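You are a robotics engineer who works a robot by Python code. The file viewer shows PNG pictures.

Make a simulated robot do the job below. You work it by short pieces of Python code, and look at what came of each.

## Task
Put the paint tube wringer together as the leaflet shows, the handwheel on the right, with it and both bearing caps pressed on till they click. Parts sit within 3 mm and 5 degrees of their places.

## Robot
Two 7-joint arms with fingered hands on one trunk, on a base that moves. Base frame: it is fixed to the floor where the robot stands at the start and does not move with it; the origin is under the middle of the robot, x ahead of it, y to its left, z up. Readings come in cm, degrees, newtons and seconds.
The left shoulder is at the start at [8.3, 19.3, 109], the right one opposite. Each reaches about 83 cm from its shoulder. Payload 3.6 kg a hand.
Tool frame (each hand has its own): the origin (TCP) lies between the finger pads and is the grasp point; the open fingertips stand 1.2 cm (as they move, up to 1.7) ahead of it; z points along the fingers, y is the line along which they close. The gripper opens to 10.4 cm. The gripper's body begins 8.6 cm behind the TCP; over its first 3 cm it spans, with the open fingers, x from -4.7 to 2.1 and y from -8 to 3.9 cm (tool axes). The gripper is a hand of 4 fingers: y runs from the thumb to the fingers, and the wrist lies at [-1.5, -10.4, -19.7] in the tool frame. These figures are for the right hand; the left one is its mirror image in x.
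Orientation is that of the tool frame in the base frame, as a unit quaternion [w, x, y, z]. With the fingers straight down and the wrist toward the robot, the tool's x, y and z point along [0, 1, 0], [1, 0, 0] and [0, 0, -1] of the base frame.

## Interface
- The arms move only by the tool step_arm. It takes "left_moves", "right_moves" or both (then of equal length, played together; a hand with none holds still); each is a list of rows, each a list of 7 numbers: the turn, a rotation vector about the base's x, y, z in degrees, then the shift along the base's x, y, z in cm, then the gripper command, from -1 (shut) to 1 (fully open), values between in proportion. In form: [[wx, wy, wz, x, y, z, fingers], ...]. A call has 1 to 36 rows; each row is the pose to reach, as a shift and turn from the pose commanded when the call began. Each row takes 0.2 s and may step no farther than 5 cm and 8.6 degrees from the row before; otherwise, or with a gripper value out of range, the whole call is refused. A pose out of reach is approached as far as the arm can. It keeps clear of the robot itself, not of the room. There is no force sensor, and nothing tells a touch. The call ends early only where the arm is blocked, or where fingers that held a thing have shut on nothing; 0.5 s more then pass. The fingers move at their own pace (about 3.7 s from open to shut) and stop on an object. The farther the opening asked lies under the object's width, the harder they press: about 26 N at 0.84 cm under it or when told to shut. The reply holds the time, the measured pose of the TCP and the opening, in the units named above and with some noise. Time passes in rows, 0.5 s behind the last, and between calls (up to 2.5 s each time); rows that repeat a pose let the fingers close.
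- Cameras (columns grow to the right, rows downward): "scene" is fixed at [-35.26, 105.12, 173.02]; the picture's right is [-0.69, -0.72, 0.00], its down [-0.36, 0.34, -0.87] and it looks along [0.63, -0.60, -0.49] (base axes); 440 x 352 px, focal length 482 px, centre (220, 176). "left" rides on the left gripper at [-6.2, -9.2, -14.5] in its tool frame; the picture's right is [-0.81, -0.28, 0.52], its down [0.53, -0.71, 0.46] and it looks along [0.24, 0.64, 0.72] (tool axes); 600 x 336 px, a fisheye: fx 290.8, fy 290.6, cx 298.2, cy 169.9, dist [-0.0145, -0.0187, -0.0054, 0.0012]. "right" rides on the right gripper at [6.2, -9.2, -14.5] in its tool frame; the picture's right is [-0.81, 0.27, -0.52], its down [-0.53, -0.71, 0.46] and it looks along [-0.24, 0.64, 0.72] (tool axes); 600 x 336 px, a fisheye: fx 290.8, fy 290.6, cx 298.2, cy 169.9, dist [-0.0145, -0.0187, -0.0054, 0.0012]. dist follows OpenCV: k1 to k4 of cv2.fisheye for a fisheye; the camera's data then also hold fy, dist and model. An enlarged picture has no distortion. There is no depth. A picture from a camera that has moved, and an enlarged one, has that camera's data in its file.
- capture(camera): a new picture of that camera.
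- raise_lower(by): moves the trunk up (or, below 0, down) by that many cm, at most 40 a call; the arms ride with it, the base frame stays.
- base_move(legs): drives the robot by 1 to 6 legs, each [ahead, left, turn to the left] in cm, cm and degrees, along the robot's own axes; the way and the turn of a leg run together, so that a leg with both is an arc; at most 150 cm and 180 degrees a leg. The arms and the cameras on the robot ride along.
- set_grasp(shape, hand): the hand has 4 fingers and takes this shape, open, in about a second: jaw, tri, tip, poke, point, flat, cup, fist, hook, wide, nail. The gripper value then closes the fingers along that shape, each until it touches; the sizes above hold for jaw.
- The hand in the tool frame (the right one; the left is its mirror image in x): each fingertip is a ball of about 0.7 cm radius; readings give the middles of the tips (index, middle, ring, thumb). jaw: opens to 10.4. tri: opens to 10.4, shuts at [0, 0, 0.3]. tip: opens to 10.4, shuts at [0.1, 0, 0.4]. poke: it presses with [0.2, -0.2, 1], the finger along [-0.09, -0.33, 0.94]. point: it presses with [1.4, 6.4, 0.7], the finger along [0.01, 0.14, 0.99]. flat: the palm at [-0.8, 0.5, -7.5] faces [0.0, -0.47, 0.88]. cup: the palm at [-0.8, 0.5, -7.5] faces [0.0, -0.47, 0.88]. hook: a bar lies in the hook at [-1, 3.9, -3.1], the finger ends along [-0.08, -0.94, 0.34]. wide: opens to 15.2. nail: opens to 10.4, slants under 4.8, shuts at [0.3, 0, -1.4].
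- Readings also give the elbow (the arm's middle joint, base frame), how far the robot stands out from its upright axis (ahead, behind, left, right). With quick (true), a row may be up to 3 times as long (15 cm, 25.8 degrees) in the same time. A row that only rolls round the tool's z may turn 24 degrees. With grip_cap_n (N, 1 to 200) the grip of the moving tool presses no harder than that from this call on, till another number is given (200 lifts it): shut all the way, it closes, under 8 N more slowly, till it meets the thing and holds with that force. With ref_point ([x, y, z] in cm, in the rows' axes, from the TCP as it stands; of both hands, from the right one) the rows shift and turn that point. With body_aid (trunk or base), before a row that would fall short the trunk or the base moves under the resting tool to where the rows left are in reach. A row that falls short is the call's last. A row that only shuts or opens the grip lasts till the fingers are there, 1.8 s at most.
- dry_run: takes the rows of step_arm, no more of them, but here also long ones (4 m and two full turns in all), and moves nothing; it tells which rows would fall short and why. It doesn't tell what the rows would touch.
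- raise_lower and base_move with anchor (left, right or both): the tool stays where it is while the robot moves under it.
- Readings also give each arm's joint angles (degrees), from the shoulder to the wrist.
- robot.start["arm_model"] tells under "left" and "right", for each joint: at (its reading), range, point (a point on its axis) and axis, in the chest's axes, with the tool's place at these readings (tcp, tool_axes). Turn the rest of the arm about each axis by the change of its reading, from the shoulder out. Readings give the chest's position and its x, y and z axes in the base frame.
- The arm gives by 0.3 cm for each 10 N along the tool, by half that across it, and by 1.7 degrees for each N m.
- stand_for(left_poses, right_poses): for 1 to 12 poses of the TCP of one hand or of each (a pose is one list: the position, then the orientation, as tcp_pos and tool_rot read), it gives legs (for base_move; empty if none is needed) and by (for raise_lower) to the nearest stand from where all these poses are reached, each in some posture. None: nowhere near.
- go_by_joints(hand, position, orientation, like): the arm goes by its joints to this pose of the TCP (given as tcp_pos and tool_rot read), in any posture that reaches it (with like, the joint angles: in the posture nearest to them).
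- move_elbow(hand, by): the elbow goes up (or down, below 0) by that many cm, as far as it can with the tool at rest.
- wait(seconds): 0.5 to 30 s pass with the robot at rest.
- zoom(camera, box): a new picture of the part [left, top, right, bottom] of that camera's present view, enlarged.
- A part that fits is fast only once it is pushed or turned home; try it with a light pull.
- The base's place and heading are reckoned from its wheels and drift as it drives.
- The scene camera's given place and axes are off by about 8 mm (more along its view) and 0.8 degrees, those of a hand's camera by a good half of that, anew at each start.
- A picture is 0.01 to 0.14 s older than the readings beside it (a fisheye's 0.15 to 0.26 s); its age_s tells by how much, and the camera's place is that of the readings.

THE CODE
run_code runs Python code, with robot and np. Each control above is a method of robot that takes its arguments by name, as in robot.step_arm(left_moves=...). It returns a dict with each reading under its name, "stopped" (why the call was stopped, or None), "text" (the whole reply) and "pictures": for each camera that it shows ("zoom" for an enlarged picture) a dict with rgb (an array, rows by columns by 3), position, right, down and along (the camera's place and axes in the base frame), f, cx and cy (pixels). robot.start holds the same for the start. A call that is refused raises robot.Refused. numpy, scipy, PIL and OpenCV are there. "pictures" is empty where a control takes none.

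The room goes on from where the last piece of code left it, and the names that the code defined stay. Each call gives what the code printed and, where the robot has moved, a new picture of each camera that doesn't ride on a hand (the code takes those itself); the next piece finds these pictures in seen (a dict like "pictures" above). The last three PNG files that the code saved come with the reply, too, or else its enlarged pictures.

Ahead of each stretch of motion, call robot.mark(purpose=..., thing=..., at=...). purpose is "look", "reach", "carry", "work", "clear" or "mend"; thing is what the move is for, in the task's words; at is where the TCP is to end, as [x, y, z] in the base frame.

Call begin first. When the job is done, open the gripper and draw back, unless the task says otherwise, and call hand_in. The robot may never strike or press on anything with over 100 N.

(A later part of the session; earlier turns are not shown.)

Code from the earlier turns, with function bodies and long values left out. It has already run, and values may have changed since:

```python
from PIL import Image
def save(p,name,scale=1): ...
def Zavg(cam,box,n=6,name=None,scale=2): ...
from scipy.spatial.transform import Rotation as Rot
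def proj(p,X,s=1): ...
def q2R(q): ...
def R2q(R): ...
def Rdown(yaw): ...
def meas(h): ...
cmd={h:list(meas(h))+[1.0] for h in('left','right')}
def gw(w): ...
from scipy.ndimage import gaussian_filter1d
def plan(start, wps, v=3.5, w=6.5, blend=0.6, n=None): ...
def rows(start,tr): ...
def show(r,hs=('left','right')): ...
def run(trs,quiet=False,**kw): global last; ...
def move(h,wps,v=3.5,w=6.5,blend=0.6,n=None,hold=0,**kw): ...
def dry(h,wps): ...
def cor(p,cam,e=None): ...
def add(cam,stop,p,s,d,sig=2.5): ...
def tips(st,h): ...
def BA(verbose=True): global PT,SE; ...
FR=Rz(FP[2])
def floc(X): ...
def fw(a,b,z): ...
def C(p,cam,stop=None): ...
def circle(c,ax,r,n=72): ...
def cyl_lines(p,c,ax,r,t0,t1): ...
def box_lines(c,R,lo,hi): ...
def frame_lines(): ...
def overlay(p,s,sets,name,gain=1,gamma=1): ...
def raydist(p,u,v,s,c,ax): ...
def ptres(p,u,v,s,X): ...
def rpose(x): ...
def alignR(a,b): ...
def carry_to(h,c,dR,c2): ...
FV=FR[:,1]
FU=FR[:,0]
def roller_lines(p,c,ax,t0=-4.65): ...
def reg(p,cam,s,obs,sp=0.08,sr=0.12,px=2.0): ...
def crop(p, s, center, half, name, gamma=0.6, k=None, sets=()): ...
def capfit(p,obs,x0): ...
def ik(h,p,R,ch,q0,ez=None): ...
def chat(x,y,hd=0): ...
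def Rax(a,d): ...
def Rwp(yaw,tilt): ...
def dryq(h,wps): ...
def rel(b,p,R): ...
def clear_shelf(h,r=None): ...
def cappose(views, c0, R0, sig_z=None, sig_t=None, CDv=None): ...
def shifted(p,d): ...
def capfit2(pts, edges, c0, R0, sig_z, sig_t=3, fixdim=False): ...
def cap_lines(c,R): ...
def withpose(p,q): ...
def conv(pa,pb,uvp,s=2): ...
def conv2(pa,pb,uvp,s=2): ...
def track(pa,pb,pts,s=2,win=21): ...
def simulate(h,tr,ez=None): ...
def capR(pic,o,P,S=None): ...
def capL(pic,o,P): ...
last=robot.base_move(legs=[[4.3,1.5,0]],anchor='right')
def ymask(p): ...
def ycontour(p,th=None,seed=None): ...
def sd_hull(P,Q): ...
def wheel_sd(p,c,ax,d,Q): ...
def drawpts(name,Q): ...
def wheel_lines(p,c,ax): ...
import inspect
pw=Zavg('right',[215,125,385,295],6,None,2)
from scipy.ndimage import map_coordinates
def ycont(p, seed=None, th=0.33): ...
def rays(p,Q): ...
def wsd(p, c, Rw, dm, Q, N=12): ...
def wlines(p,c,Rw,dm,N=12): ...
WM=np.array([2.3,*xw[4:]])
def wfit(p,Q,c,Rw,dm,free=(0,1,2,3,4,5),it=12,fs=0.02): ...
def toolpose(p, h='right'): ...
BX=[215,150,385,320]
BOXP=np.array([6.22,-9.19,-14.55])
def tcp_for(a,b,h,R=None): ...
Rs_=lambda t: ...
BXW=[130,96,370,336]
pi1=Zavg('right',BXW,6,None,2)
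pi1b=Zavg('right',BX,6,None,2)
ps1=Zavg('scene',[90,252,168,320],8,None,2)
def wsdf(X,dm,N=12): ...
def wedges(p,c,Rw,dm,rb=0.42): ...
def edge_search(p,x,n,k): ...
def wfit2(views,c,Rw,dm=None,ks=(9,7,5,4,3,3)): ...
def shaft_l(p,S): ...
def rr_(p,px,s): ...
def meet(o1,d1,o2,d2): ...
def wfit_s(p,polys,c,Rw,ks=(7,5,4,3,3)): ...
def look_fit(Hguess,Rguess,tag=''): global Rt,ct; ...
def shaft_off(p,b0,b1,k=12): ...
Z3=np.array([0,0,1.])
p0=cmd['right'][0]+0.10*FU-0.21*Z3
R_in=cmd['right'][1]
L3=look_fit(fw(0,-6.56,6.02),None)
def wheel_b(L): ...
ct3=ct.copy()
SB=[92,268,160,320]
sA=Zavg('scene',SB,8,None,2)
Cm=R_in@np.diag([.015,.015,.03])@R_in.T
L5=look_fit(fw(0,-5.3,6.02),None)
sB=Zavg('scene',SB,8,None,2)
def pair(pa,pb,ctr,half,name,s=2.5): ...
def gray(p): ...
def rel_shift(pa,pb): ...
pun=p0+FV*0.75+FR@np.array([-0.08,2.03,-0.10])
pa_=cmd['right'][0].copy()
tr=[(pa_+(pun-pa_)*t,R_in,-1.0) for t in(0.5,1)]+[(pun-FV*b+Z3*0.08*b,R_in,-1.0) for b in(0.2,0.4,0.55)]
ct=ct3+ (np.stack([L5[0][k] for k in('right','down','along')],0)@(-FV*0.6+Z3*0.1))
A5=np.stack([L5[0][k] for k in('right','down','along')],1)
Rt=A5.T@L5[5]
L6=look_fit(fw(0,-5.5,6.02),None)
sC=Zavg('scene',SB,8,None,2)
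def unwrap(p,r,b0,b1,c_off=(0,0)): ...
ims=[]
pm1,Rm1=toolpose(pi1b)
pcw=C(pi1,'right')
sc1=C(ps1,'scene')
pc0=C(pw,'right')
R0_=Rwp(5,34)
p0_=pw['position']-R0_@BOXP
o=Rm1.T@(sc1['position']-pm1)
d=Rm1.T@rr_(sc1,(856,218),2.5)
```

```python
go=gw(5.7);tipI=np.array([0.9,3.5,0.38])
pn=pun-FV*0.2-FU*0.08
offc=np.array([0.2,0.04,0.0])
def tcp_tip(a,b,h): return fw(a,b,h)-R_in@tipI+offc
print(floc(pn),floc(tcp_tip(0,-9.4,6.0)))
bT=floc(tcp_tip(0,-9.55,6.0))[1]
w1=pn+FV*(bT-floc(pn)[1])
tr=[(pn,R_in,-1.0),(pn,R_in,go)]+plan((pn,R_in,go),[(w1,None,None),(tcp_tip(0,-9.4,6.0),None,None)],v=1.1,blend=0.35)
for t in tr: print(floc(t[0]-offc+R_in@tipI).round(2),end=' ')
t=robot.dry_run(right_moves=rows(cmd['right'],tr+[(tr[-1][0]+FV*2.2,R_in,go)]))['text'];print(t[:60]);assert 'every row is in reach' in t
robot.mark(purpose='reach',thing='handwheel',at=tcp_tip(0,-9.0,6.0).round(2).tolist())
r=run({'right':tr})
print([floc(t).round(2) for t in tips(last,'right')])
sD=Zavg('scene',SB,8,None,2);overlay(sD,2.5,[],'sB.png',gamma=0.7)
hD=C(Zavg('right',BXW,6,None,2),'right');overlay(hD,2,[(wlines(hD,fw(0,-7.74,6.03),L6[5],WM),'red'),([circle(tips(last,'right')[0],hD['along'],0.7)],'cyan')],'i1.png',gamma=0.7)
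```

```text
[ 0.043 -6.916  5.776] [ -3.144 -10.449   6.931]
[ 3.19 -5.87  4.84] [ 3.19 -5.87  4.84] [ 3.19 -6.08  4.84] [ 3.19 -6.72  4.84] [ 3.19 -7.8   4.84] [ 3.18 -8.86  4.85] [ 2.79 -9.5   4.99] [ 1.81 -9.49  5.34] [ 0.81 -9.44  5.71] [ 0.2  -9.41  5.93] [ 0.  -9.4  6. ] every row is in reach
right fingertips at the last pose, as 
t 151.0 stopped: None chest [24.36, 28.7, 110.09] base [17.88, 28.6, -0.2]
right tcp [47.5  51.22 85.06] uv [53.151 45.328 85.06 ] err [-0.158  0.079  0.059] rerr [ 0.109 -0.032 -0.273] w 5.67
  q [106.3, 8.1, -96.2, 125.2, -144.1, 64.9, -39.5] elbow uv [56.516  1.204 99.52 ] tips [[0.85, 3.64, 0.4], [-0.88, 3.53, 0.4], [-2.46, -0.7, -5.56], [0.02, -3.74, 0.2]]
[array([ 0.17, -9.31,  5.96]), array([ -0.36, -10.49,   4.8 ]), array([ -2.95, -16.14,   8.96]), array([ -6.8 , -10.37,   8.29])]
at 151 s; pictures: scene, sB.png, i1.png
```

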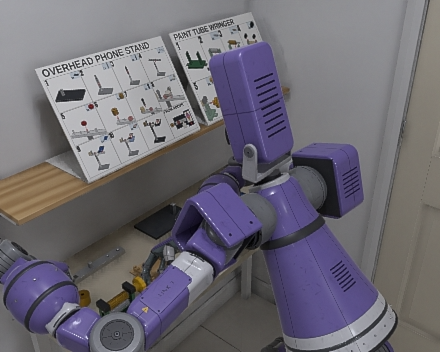

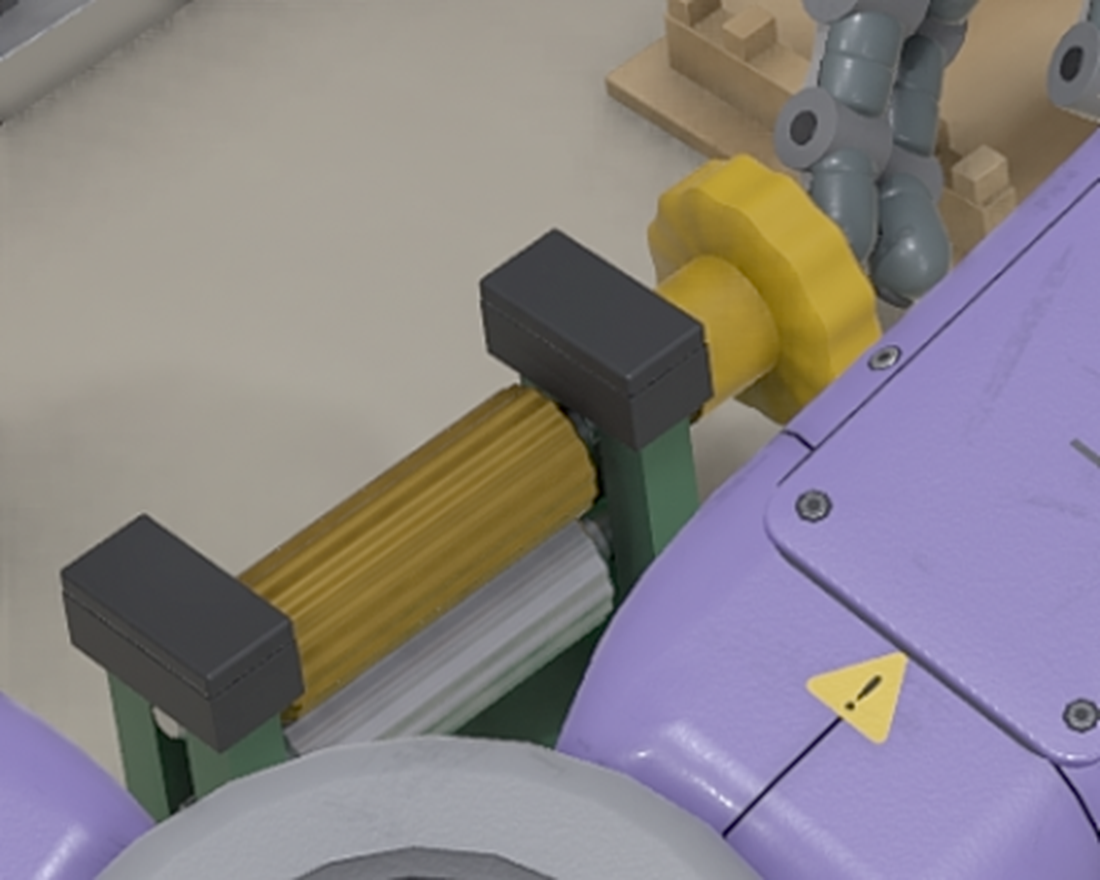

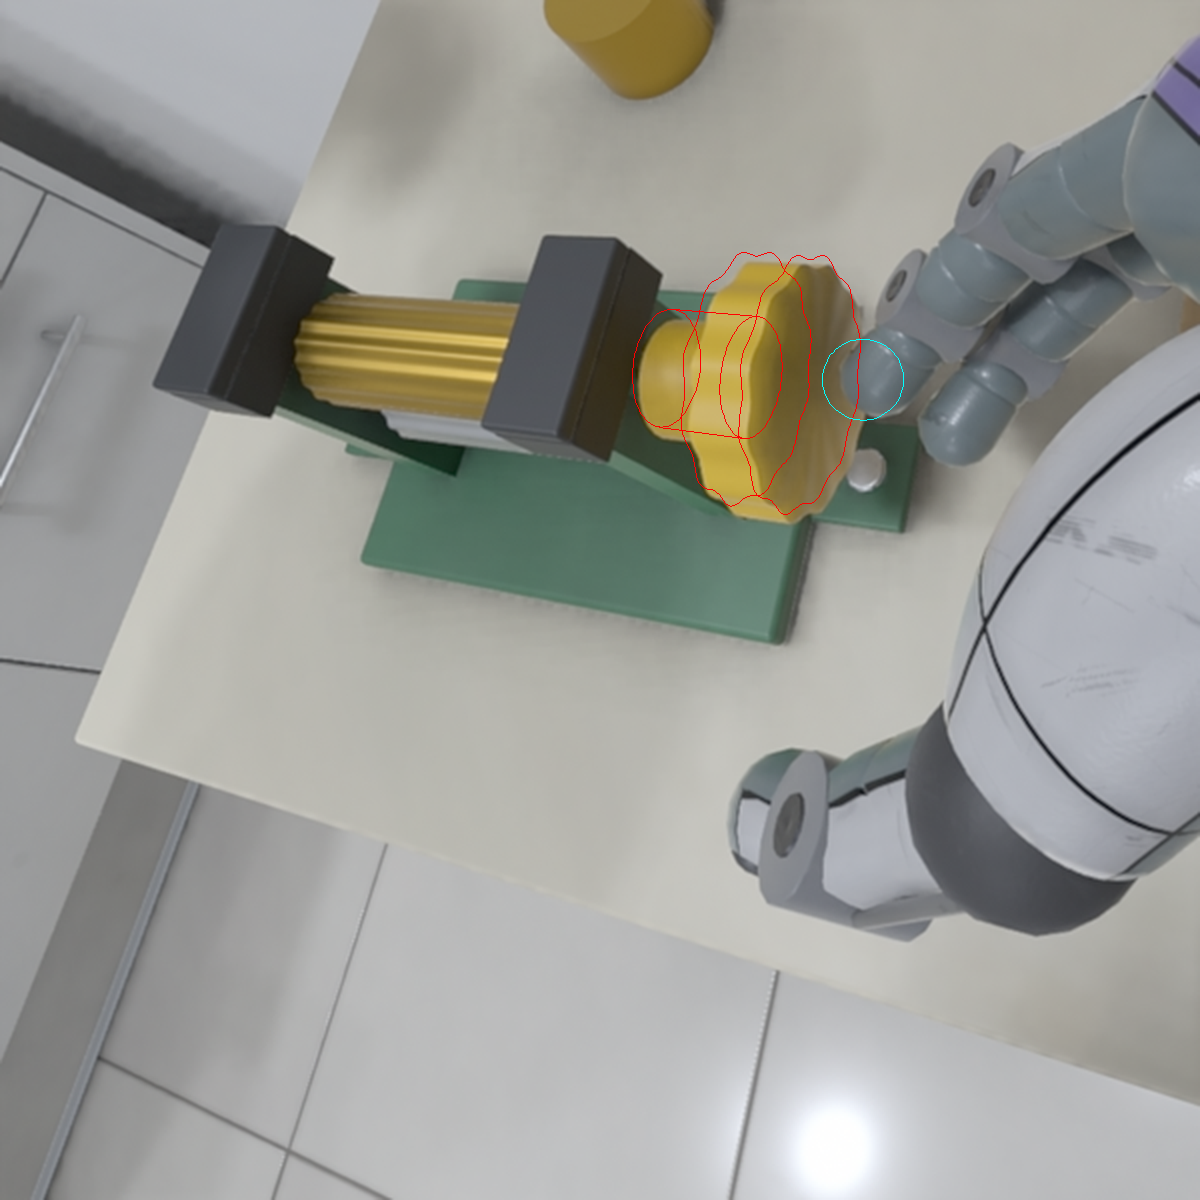

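```python
def rel_state(p,nm=''):
    I,bs=unwrap(p,1.17,-2.4,-4.0);Y=(I[...,0]+I[...,1])/2-I[...,2];pr_=Y[:,60:220].mean(1)
    hi,lo=pr_[:30].mean(),pr_[-25:].mean();e=bs[0]-np.clip((pr_-lo)/(hi-lo),0,1).sum()*0.01
    I2,bs2=unwrap(p,1.1,-6.2,-7.8);g=gaussian_filter1d(I2[:,10:70].mean((1,2)),2);e2=bs2[np.argmin(np.gradient(g))]
    print(nm,'roller end',round(e,3),'hub/disc',round(e2,3),'rel',round(e2-e,3))
rel_state(sD,'D')
pD=cmd['right'][0].copy();pmD,_=toolpose(Zavg('right',BX,4));offD=pD-pmD;hDb=C(Zavg('right',BX,6),'right')
ptouch=pD-0.28*FU+0.62*FV
robot.mark(purpose='work',thing='handwheel',at=ptouch.round(2).tolist())
tr=[(pD-0.2*FU+0.2*FV,R_in,go),(pD-0.28*FU+0.5*FV,R_in,go)]+[(ptouch+(Cm@FV+0.005*FV)*F,R_in,go) for F in (8,18,29,39,48,54,54,54,54)]
r=run({'right':tr})
print([floc(t).round(2) for t in tips(last,'right')])
pmE,RmE=toolpose(Zavg('right',BX,4));dE=cmd['right'][0]-pmE-offD;print('defl',FR.T@dE,'force',FR.T@np.linalg.solve(Cm,dE))
sE=Zavg('scene',SB,8,None,2);overlay(sE,2.5,[],'sB.png',gamma=0.7);rel_state(sE,'E')
hE=C(Zavg('right',BXW,6,None,2),'right');overlay(hE,2,[(wlines(hE,fw(0,-7.6,6.03),L6[5],WM),'red')],'i1.png',gamma=0.7)
```

```text
D roller end -2.979 hub/disc -7.015 rel -4.036
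t 153.7 stopped: None chest [24.3, 28.28, 110.04] base [17.88, 28.59, -0.2]
right tcp [47.47 51.7  84.89] uv [53.178 45.809 84.89 ] err [ 0.509 -1.51   0.254] rerr [-0.849 -0.713 -2.868] w 5.58
  q [105.7, 5.0, -96.1, 124.1, -145.4, 69.2, -37.1] elbow uv [56.394  2.729 99.28 ] tips [[0.75, 3.37, 0.43], [-0.88, 3.53, 0.4], [-2.46, -0.7, -5.56], [0.01, -3.63, 0.18]]
[array([-0.03, -9.05,  5.82]), array([ -0.32, -10.18,   4.67]), array([ -3.21, -15.63,   8.89]), array([-6.68, -9.73,  8.05])]
defl [-0.449  1.602 -0.27 ] force [-15.651  70.825  12.118]
E roller end -2.893 hub/disc -6.894 rel -4.002
at 154 s; pictures: scene, sB.png, i1.png
```

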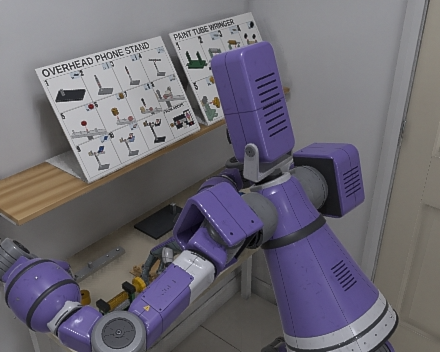

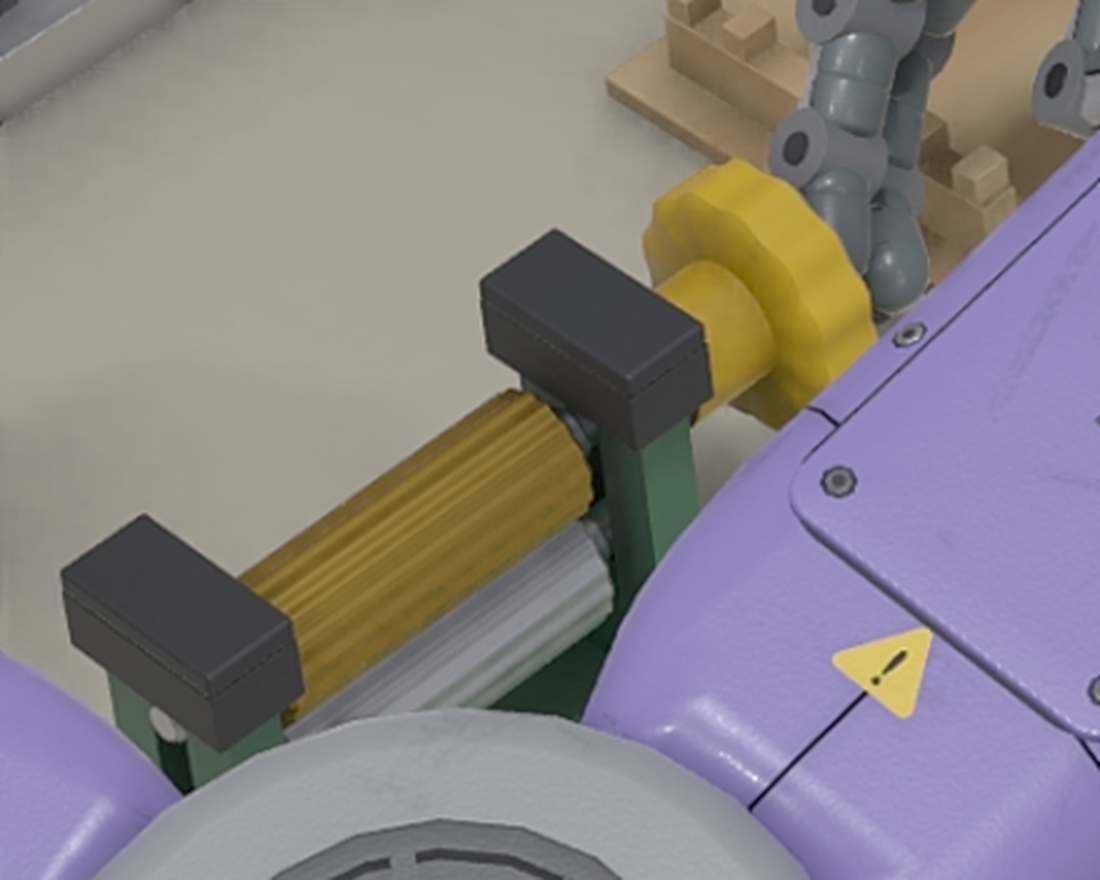

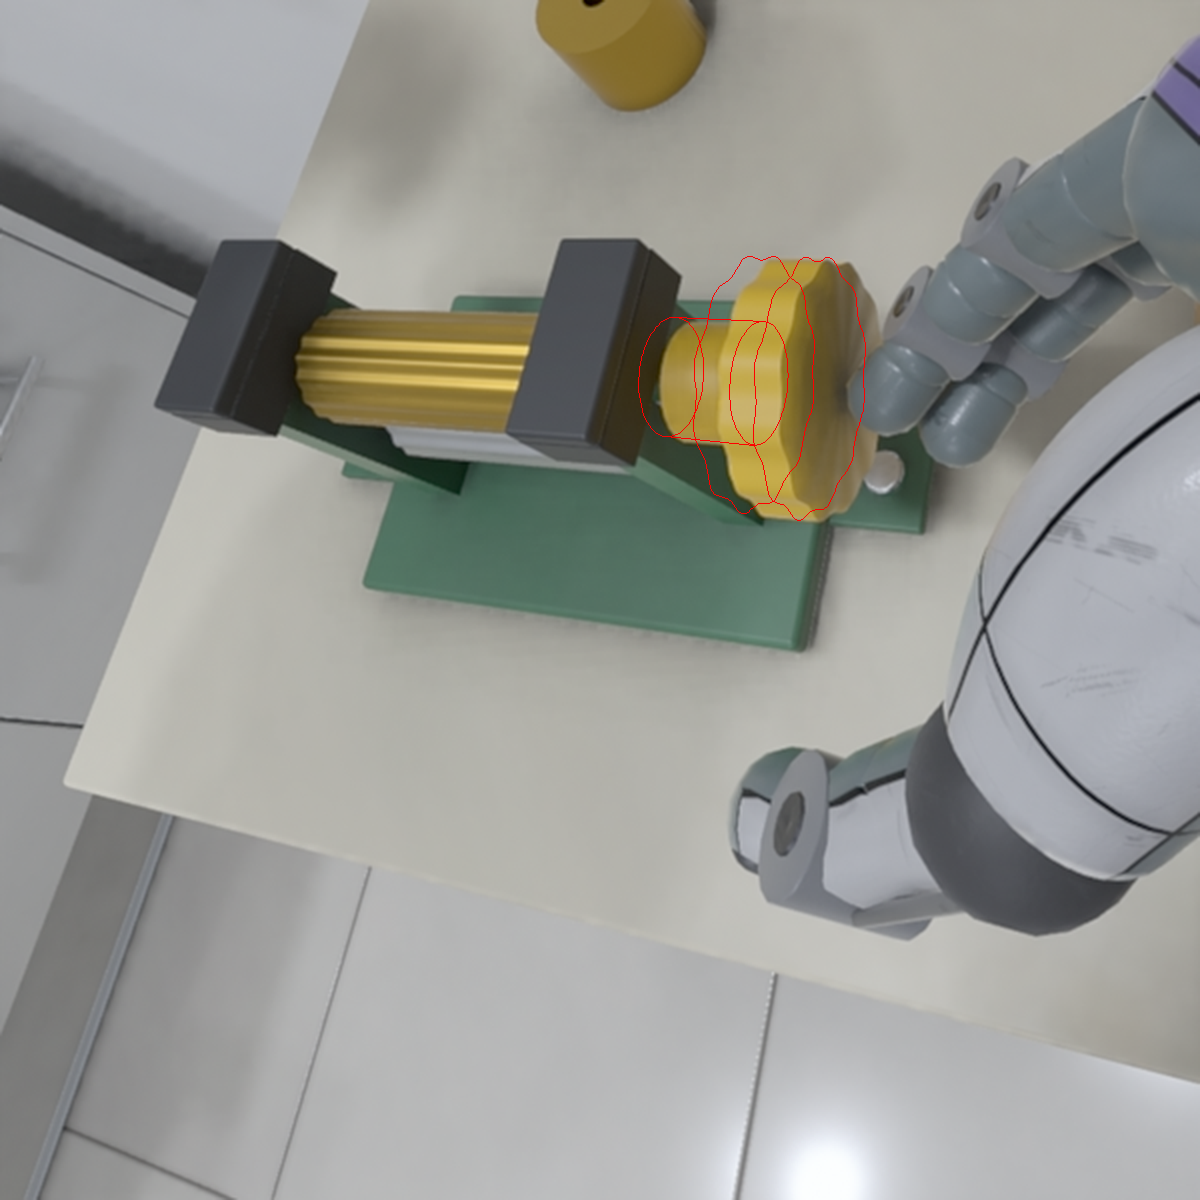

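```python
pg=p0+1.75*FV-0.05*FU
robot.mark(purpose='reach',thing='handwheel',at=pg.round(2).tolist())
pb=pD-0.2*FU-0.1*FV
w2=pg+FV*(floc(pb)[1]-floc(pg)[1]-0.1)
tr=plan(cmd['right'],[(pb,None,None),(w2,None,None),(pg,None,gw(5.3))],v=1.25,blend=0.35)
for t in tr: print(floc(t[0]-offc+R_in@tipI).round(2),end=' ')
tr+=[(pg,R_in,-1.0)]*2
r=run({'right':tr},grip_cap_n=10)
print([floc(t).round(2) for t in tips(last,'right')])
sF=Zavg('scene',SB,8,None,2);rel_state(sF,'F');hF=C(Zavg('right',BX,6),'right');stF=last
robot.mark(purpose='work',thing='handwheel',at=(pg-0.45*FV).round(2).tolist())
r=run({'right':[(pg-FV*b+Z3*0.1*b,R_in,-1.0) for b in(0.15,0.32,0.46)]})
sG=Zavg('scene',SB,8,None,2);rel_state(sG,'G');hG=C(Zavg('right',BX,6),'right')
print([floc(t).round(2) for t in tips(last,'right')])
print('hand moved',rel_shift(hF,hG),FR.T@(hG['position']-hF['position']))
pair(sF,sG,(700,320),220,'pb.png');pair(hF,hG,(450,520),420,'pa.png',s=2)
```

```text
[-0.43 -7.49  5.67] [-0.35 -8.18  5.78] [-0.14 -9.22  5.93] [ 0.74 -9.52  5.72] [ 1.85 -9.56  5.38] [ 2.91 -9.54  5.06] [ 3.29 -8.78  4.95] [ 3.3  -7.63  4.94] [ 3.3  -6.93  4.94] [ 3.3  -6.7   4.94] t 157.9 stopped: None chest [24.38, 28.69, 110.05] base [17.88, 28.6, -0.2]
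right tcp [50.47 54.16 83.89] uv [56.444 47.902 83.89 ] err [-0.15  -0.047 -0.056] rerr [ 0.157  0.099 -0.138] w 3.76
  q [105.7, 4.4, -95.7, 114.8, -141.6, 59.8, -44.6] elbow uv [56.779  3.268 99.28 ] tips [[0.97, 2.57, 0.38], [-0.87, 2.42, 0.35], [-2.46, -0.66, -6.22], [0.05, -2.97, 0.32]]
[array([ 2.5 , -6.71,  5.29]), array([ 1.92, -7.99,  4.09]), array([  0.58, -14.05,   8.17]), array([-2.83, -7.65,  6.78])]
F roller end -2.925 hub/disc -6.945 rel -4.019
t 158.7 stopped: None chest [24.45, 28.71, 110.1] base [17.88, 28.61, -0.1]
right tcp [50.59 53.86 83.88] uv [56.528 47.59  83.88 ] err [-0.084  0.11  -0.112] rerr [ 0.143 -0.095 -0.127] w 3.73
  q [105.7, 5.1, -95.6, 115.4, -141.6, 59.8, -44.6] elbow uv [56.52   3.036 99.11 ] tips [[0.97, 2.57, 0.38], [-0.77, 2.44, 0.36], [-2.44, -0.41, -6.63], [0.05, -2.97, 0.32]]
G roller end -3.099 hub/disc -7.166 rel -4.067
[array([ 2.59, -7.03,  5.29]), array([ 2.05, -8.22,  4.14]), array([  1.01, -14.63,   8.33]), array([-2.75, -7.96,  6.76])]
hand moved (array([ 0.   , -0.236,  0.084]), array([ 0. ,  0. ,  0.2, -0.1, -0.4, -0.1,  0.1,  0.1, -0. ,  0.1])) [-0.07  -0.263 -0.009]
at 159 s; pictures: scene, pb.png, pa.png
```

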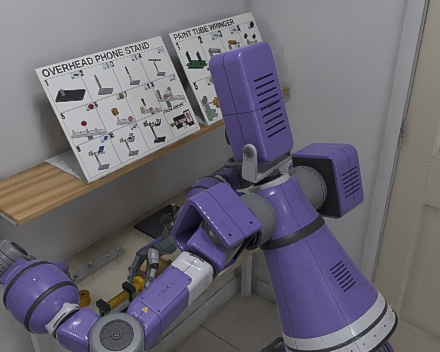

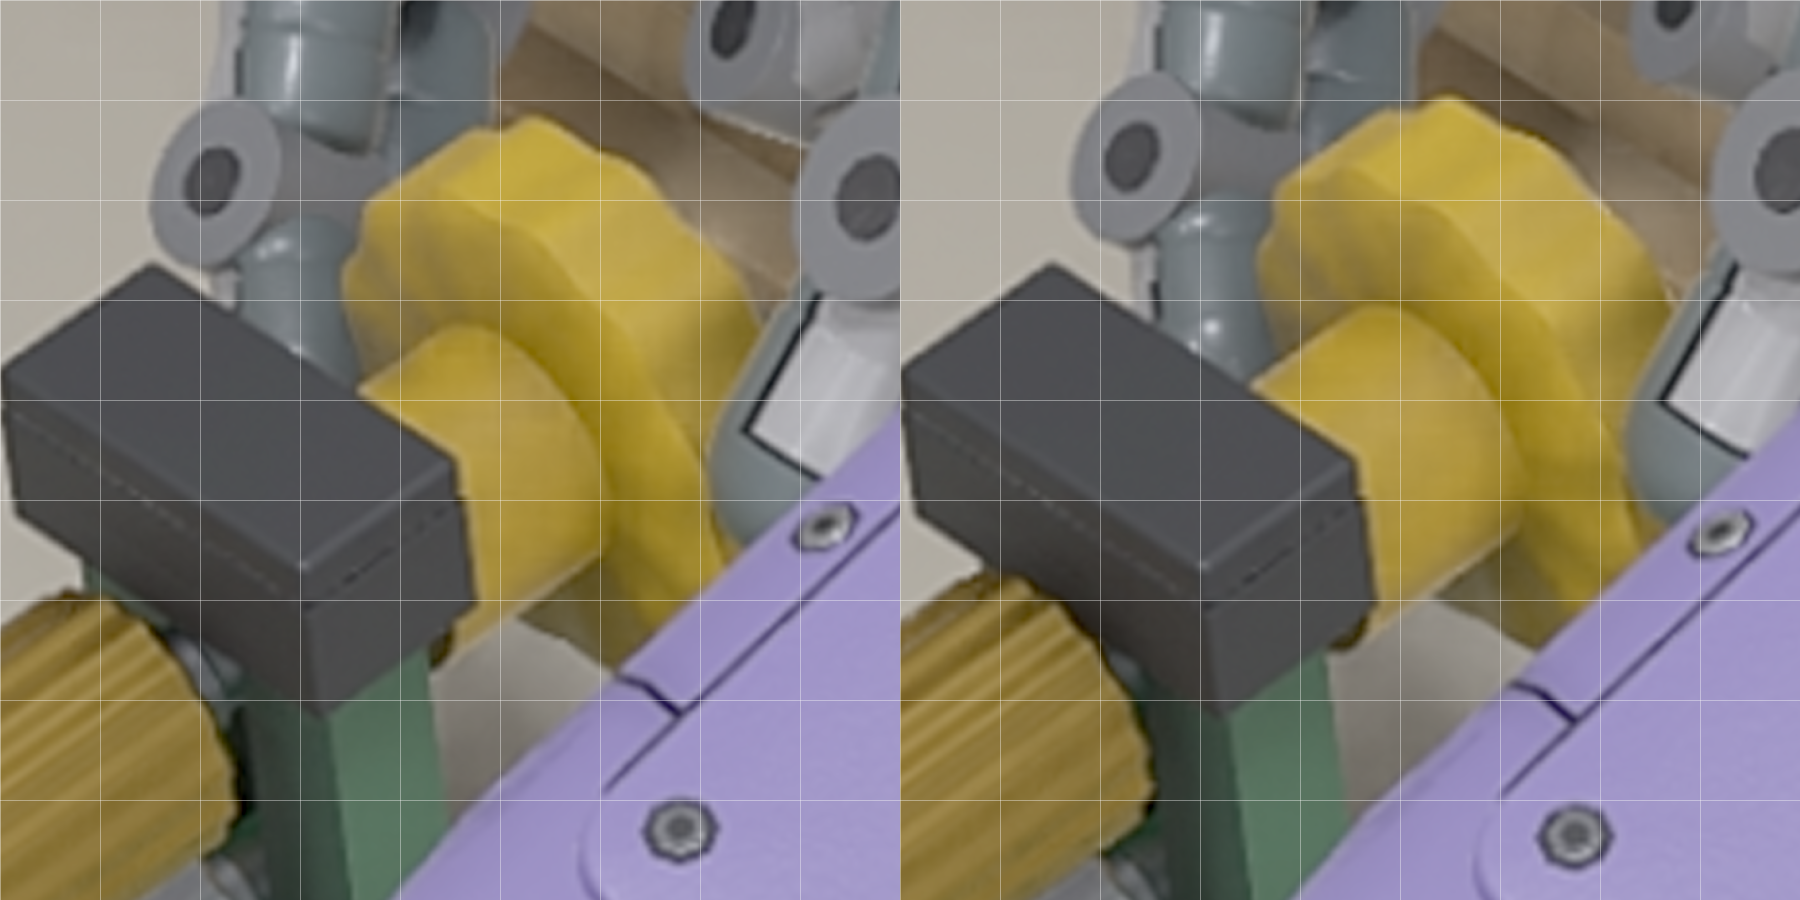

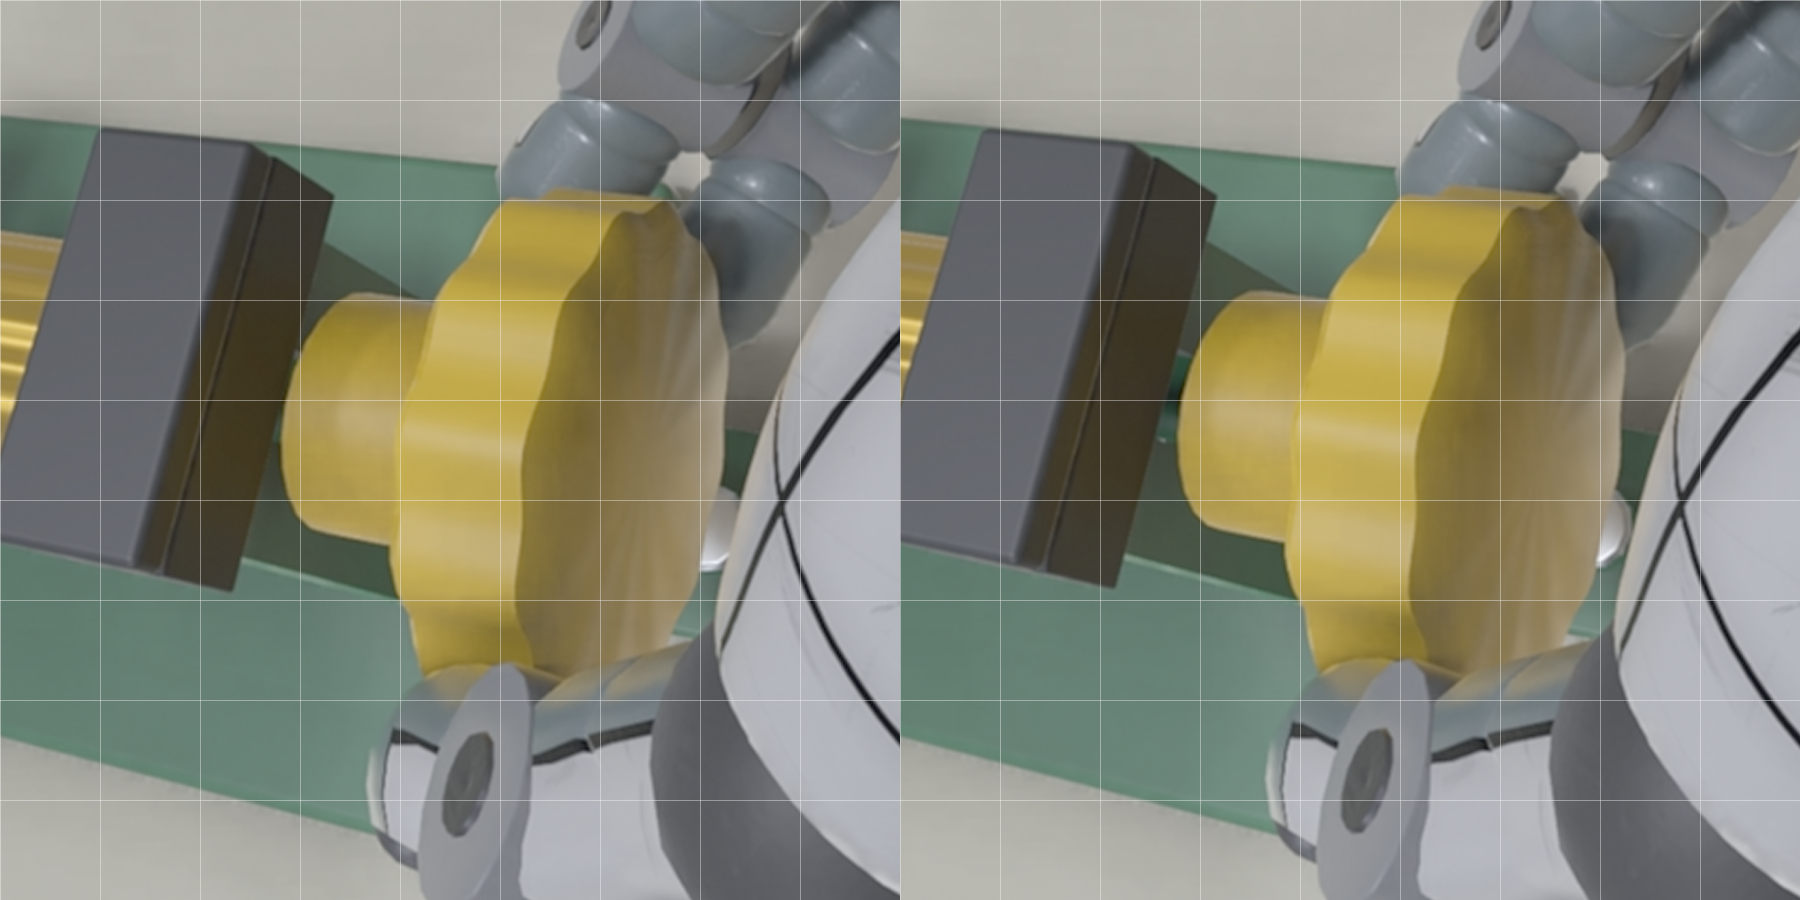

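```python
r=run({'right':[(pg-FV*b+Z3*0.1*b,R_in,-1.0) for b in(0.55,0.63)]})
sH=Zavg('scene',SB,8,None,2);rel_state(sH,'H');hH=C(Zavg('right',BX,6),'right')
print('hand moved',rel_shift(hG,hH),FR.T@(hH['position']-hG['position']))
pts=[(750,150),(660,215),(597,480),(705,405)]
print('G->H',track(sG,sH,pts,2.5,13)-pts);print('G->F',track(sG,sF,pts,2.5,13)-pts)
d=np.clip(128+(np.asarray(sH['rgb'],float)-sG['rgb'])*3,0,255).astype('uint8');Image.fromarray(d).resize((1100,880),Image.LANCZOS).save('d.png')
pair(hG,hH,(450,520),420,'pa.png',s=2)
```

```text
t 159.2 stopped: None chest [24.46, 28.72, 110.1] base [17.88, 28.6, -0.2]
right tcp [50.57 53.81 83.87] uv [56.503 47.542 83.87 ] err [-0.123  0.229 -0.139] rerr [ 0.143 -0.095 -0.127] w 3.67
  q [105.7, 5.2, -95.7, 115.6, -141.8, 59.8, -44.6] elbow uv [56.545  2.651 99.21 ] tips [[0.97, 2.57, 0.38], [-0.77, 2.44, 0.36], [-2.47, -0.39, -6.5], [0.15, -2.92, 0.39]]
H roller end -3.097 hub/disc -7.166 rel -4.069
hand moved (array([-0.053, -0.163,  0.126]), array([15.6,  2.1,  0. ,  0.1, -5.4, -3.1, -0.5, -0. ,  0.9, -0.1])) [-0.025 -0.046 -0.02 ]
G->H [[ 0.191 -0.208]
 [ 0.253 -0.056]
 [ 0.124  0.193]
 [ 0.022 -0.01 ]]
G->F [[-6.051  9.639]
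 [-6.961 10.137]
 [-7.676 10.509]
 [-6.031  7.85 ]]
at 159 s; pictures: scene, d.png, pa.png
```

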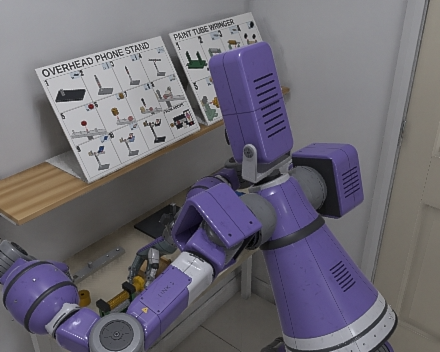

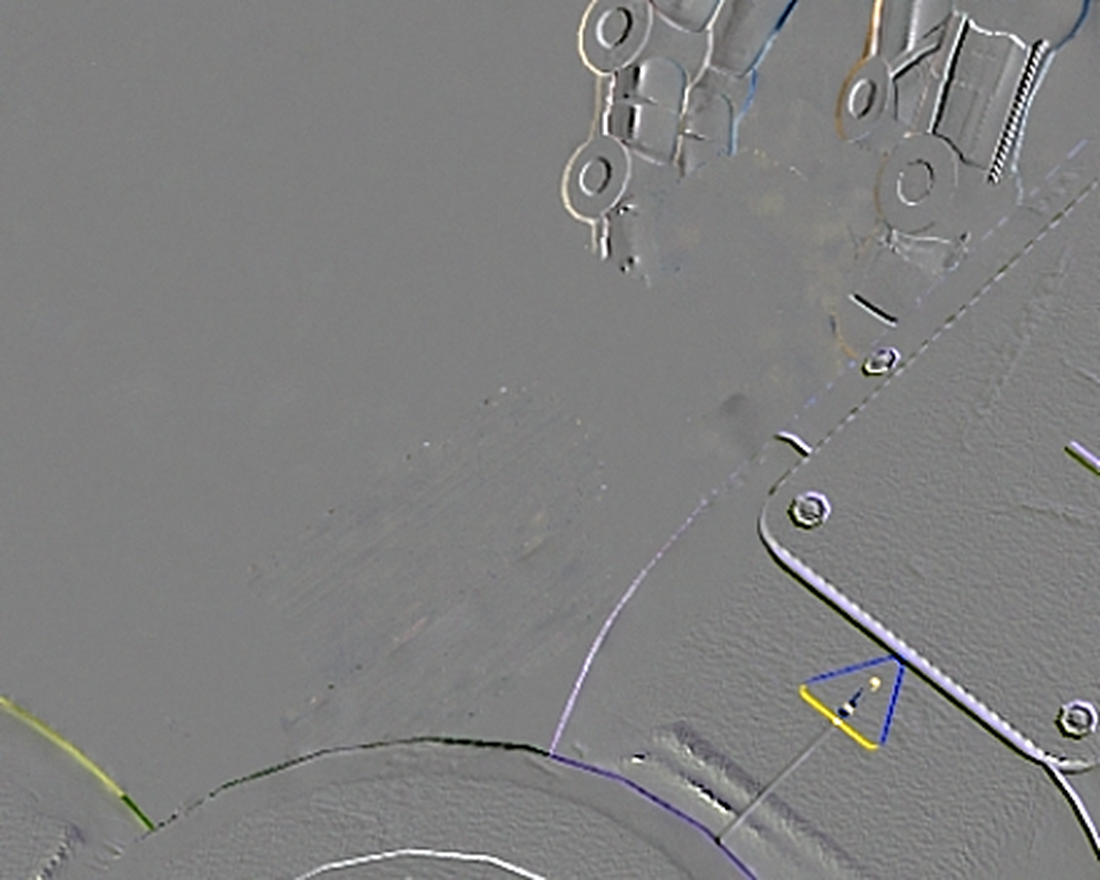

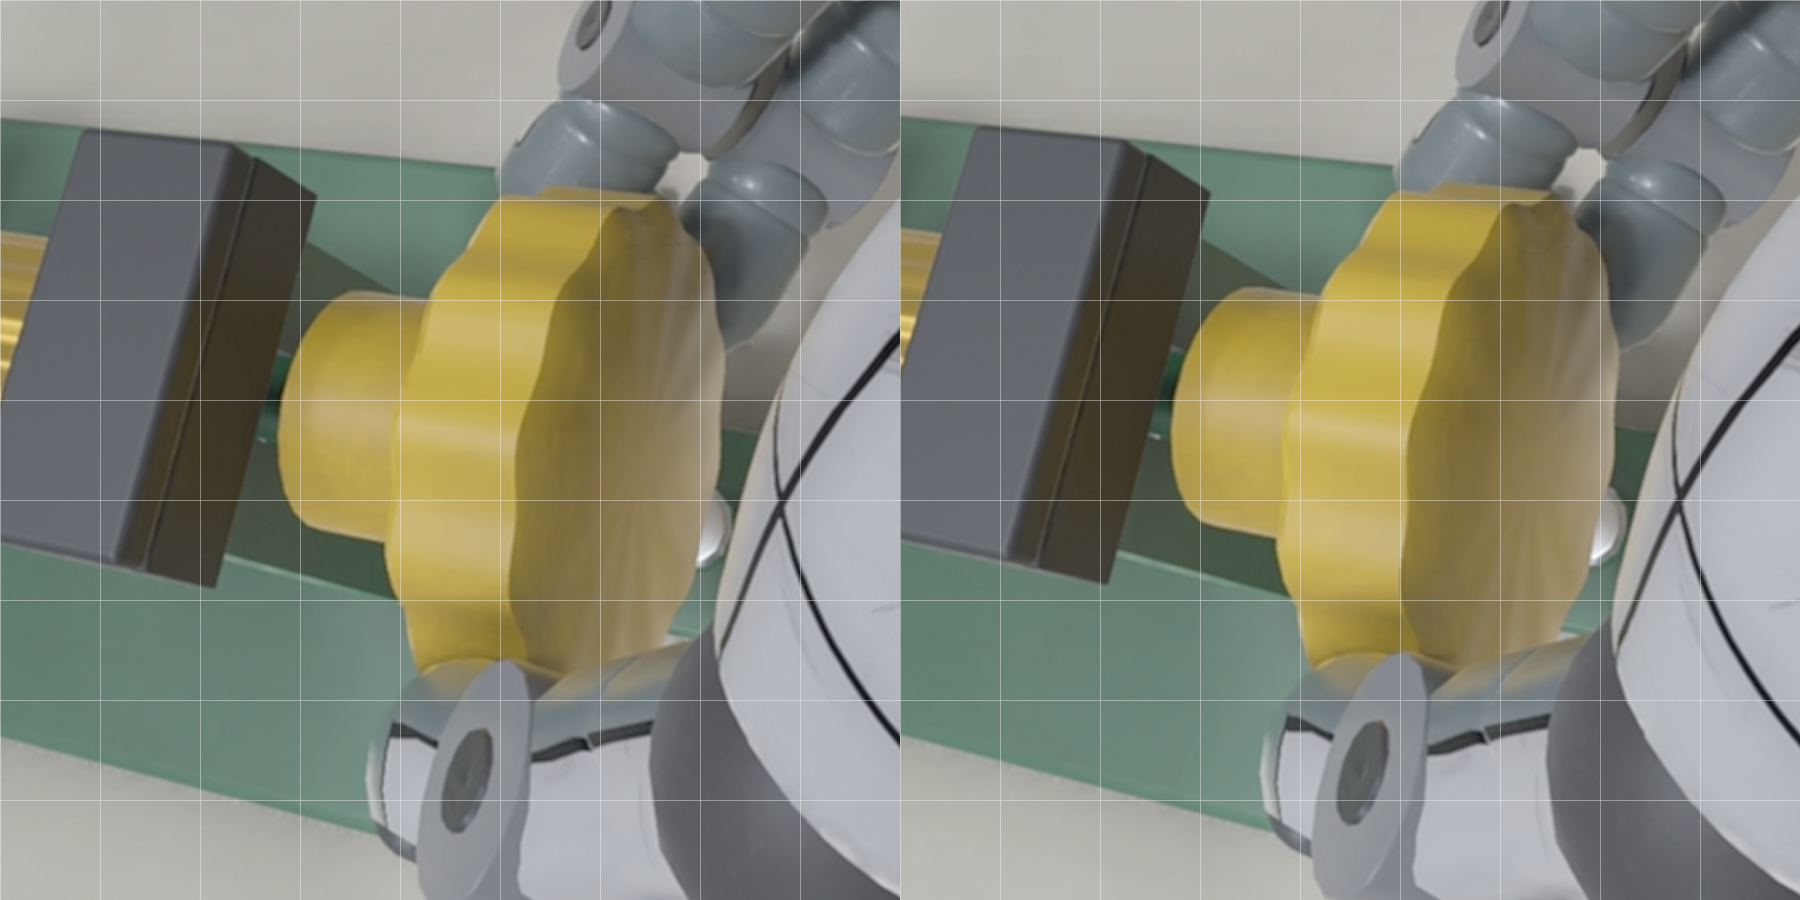

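```python
pe=pg-0.05*FV;go=gw(5.8)
pend=pe-8.5*FV+7.5*Z3
tr=[(pg-0.3*FV,R_in,-1.0),(pe,R_in,-1.0),(pe,R_in,go)]+plan((pe,R_in,go),[(pe-3*FV+0.8*Z3,None,None),(pend,None,None)],v=2.2,blend=0.4)
t=robot.dry_run(right_moves=rows(cmd['right'],tr))['text'];print(t[:60]);assert 'every row is in reach' in t
robot.mark(purpose='clear',thing='handwheel',at=pend.round(2).tolist())
r=run({'right':tr})
sI=Zavg('scene',SB,8,None,2);rel_state(sI,'I');sIc=C(sI,'scene')
overlay(sIc,2.5,[],'sB.png',gamma=0.7)
r=robot.capture(camera='right');save(r['pictures']['right'],'rfull.png',2)
r=robot.capture(camera='left');save(r['pictures']['left'],'lfull.png',2)
```

```text
every row is in reach
right fingertips at the last pose, as 
t 162.7 stopped: None chest [24.3, 28.64, 110.14] base [17.88, 28.6, -0.2]
right tcp [51.46 45.76 91.31] uv [56.447 39.444 91.31 ] err [-0.149  0.045 -0.136] rerr [-0.017  0.003  0.042] w 5.94
  q [115.6, 20.5, -88.9, 130.7, -128.0, 61.3, -47.2] elbow uv [ 55.543  -5.286 105.11 ] tips [[0.88, 3.56, 0.45], [-0.84, 3.61, 0.4], [-2.53, -0.7, -5.52], [-0.02, -3.72, 0.33]]
I roller end -3.046 hub/disc -7.075 rel -4.03
at 163 s; pictures: scene, sB.png, rfull.png, lfull.png
```

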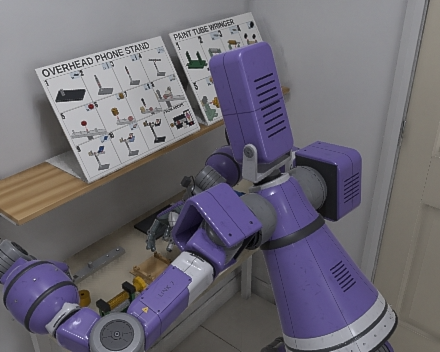

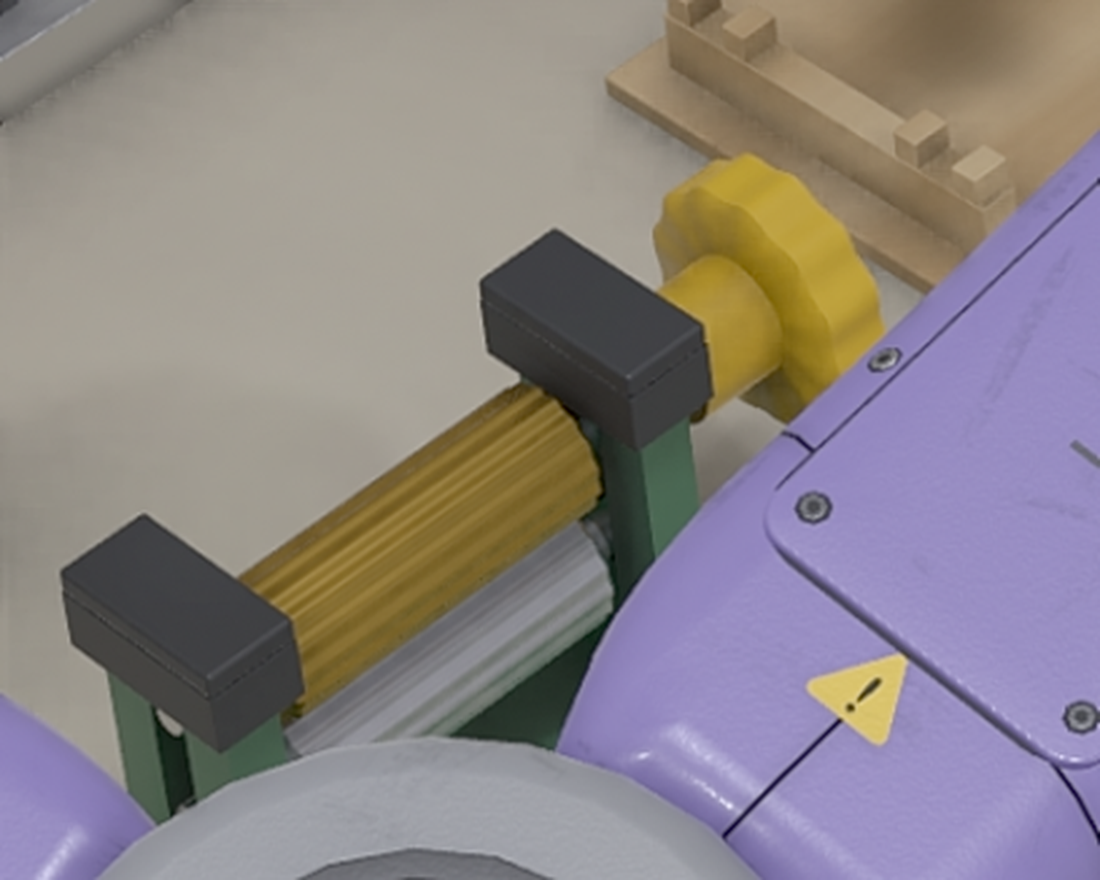

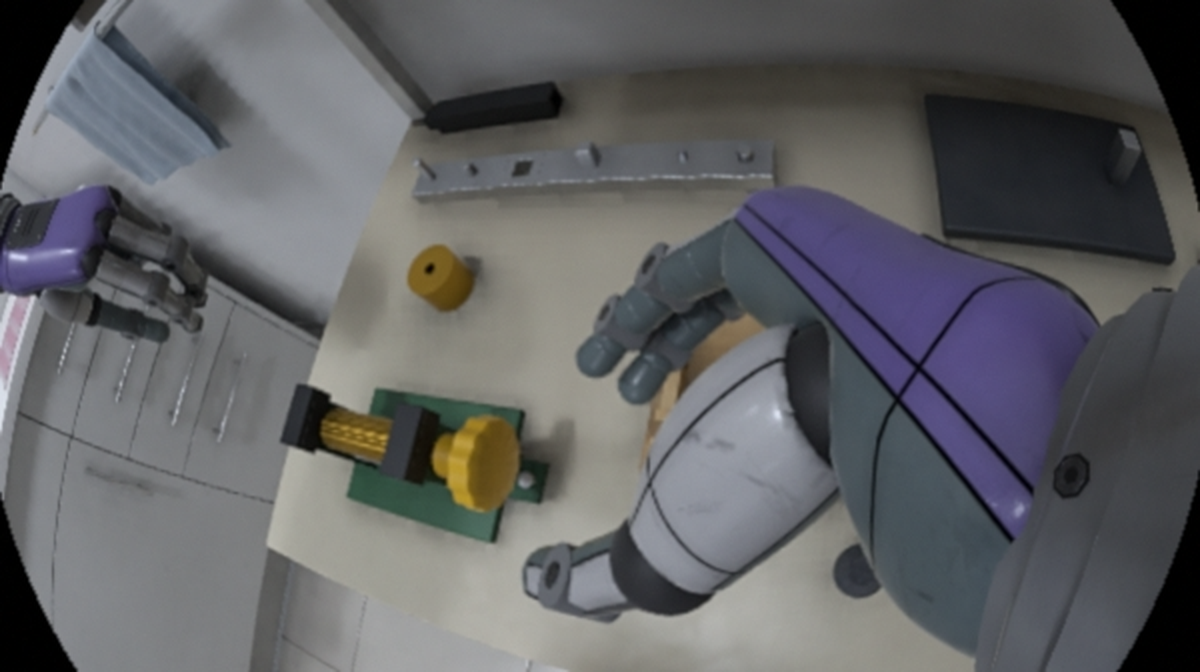

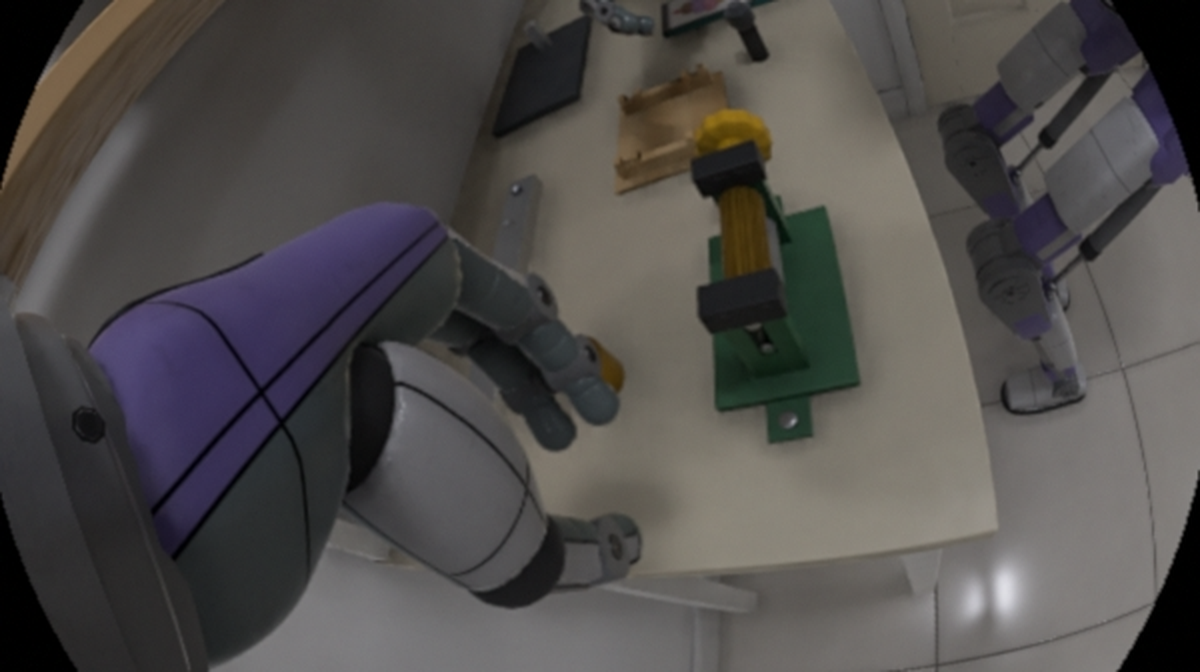

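```python
sz=C(Zavg('scene',[128,268,154,294],8,None,2),'scene')
th=[np.array([(1100,240),(1100,880),(380,880)])/2.5,np.array([(0,380),(375,620),(400,790),(330,880),(0,880)])/2.5]
cF,RF=wfit2([(sz,th)],fw(0,-7.76,6.02),L6[5],ks=(7,5,4,3,3));print('hub end',wheel_b([0,0,0,sz,cF,RF]))
hr=C(Zavg('right',[130,160,285,300],6,None,2),'right');overlay(hr,2,[],'fr.png',gamma=0.65)
hl=C(Zavg('left',[300,45,450,225],6,None,2),'left');overlay(hl,2,[],'fl.png',gamma=0.55)
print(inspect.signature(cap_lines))
for nm,pts in(('L',[(143,515),(62,573),(222,751)]),('R',[(556,229),(480,281),(637,449)])):
    print(nm,'moved px since before the wheel',(track(sA,sI,pts,2.5,11)-pts).round(1).tolist())
    b=4.2 if nm=='L' else -4.2
    for px,(a_,b_) in zip(pts,[(1.89,b-.85),(1.89,b+.85),(-1.89,b+.85)]):
        x,y=meet(sIc['position'],rr_(sIc,px,2.5),fw(a_,b_,0),Z3);print('   corner h',round(floc(y)[2],2),'side',round(np.linalg.norm(x-y),2))
import glob,os;print([f for f in glob.glob('*.png') if 'zoom' not in f and 'scene' not in f][:80])
```

```text
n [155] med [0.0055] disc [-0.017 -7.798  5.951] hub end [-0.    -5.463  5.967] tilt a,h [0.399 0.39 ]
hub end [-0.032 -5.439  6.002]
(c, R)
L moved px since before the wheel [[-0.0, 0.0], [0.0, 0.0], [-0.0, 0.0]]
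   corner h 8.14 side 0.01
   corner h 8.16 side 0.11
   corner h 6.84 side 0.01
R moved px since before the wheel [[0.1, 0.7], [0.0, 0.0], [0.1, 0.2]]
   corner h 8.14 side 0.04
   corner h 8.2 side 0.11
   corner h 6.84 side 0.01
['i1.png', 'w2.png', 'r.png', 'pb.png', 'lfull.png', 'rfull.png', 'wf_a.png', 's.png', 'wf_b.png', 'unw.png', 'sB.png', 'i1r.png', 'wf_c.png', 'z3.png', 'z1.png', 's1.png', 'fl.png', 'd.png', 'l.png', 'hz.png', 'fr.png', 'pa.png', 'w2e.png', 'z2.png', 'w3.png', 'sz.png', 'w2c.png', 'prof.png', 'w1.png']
at 163 s; pictures: fr.png, fl.png
```

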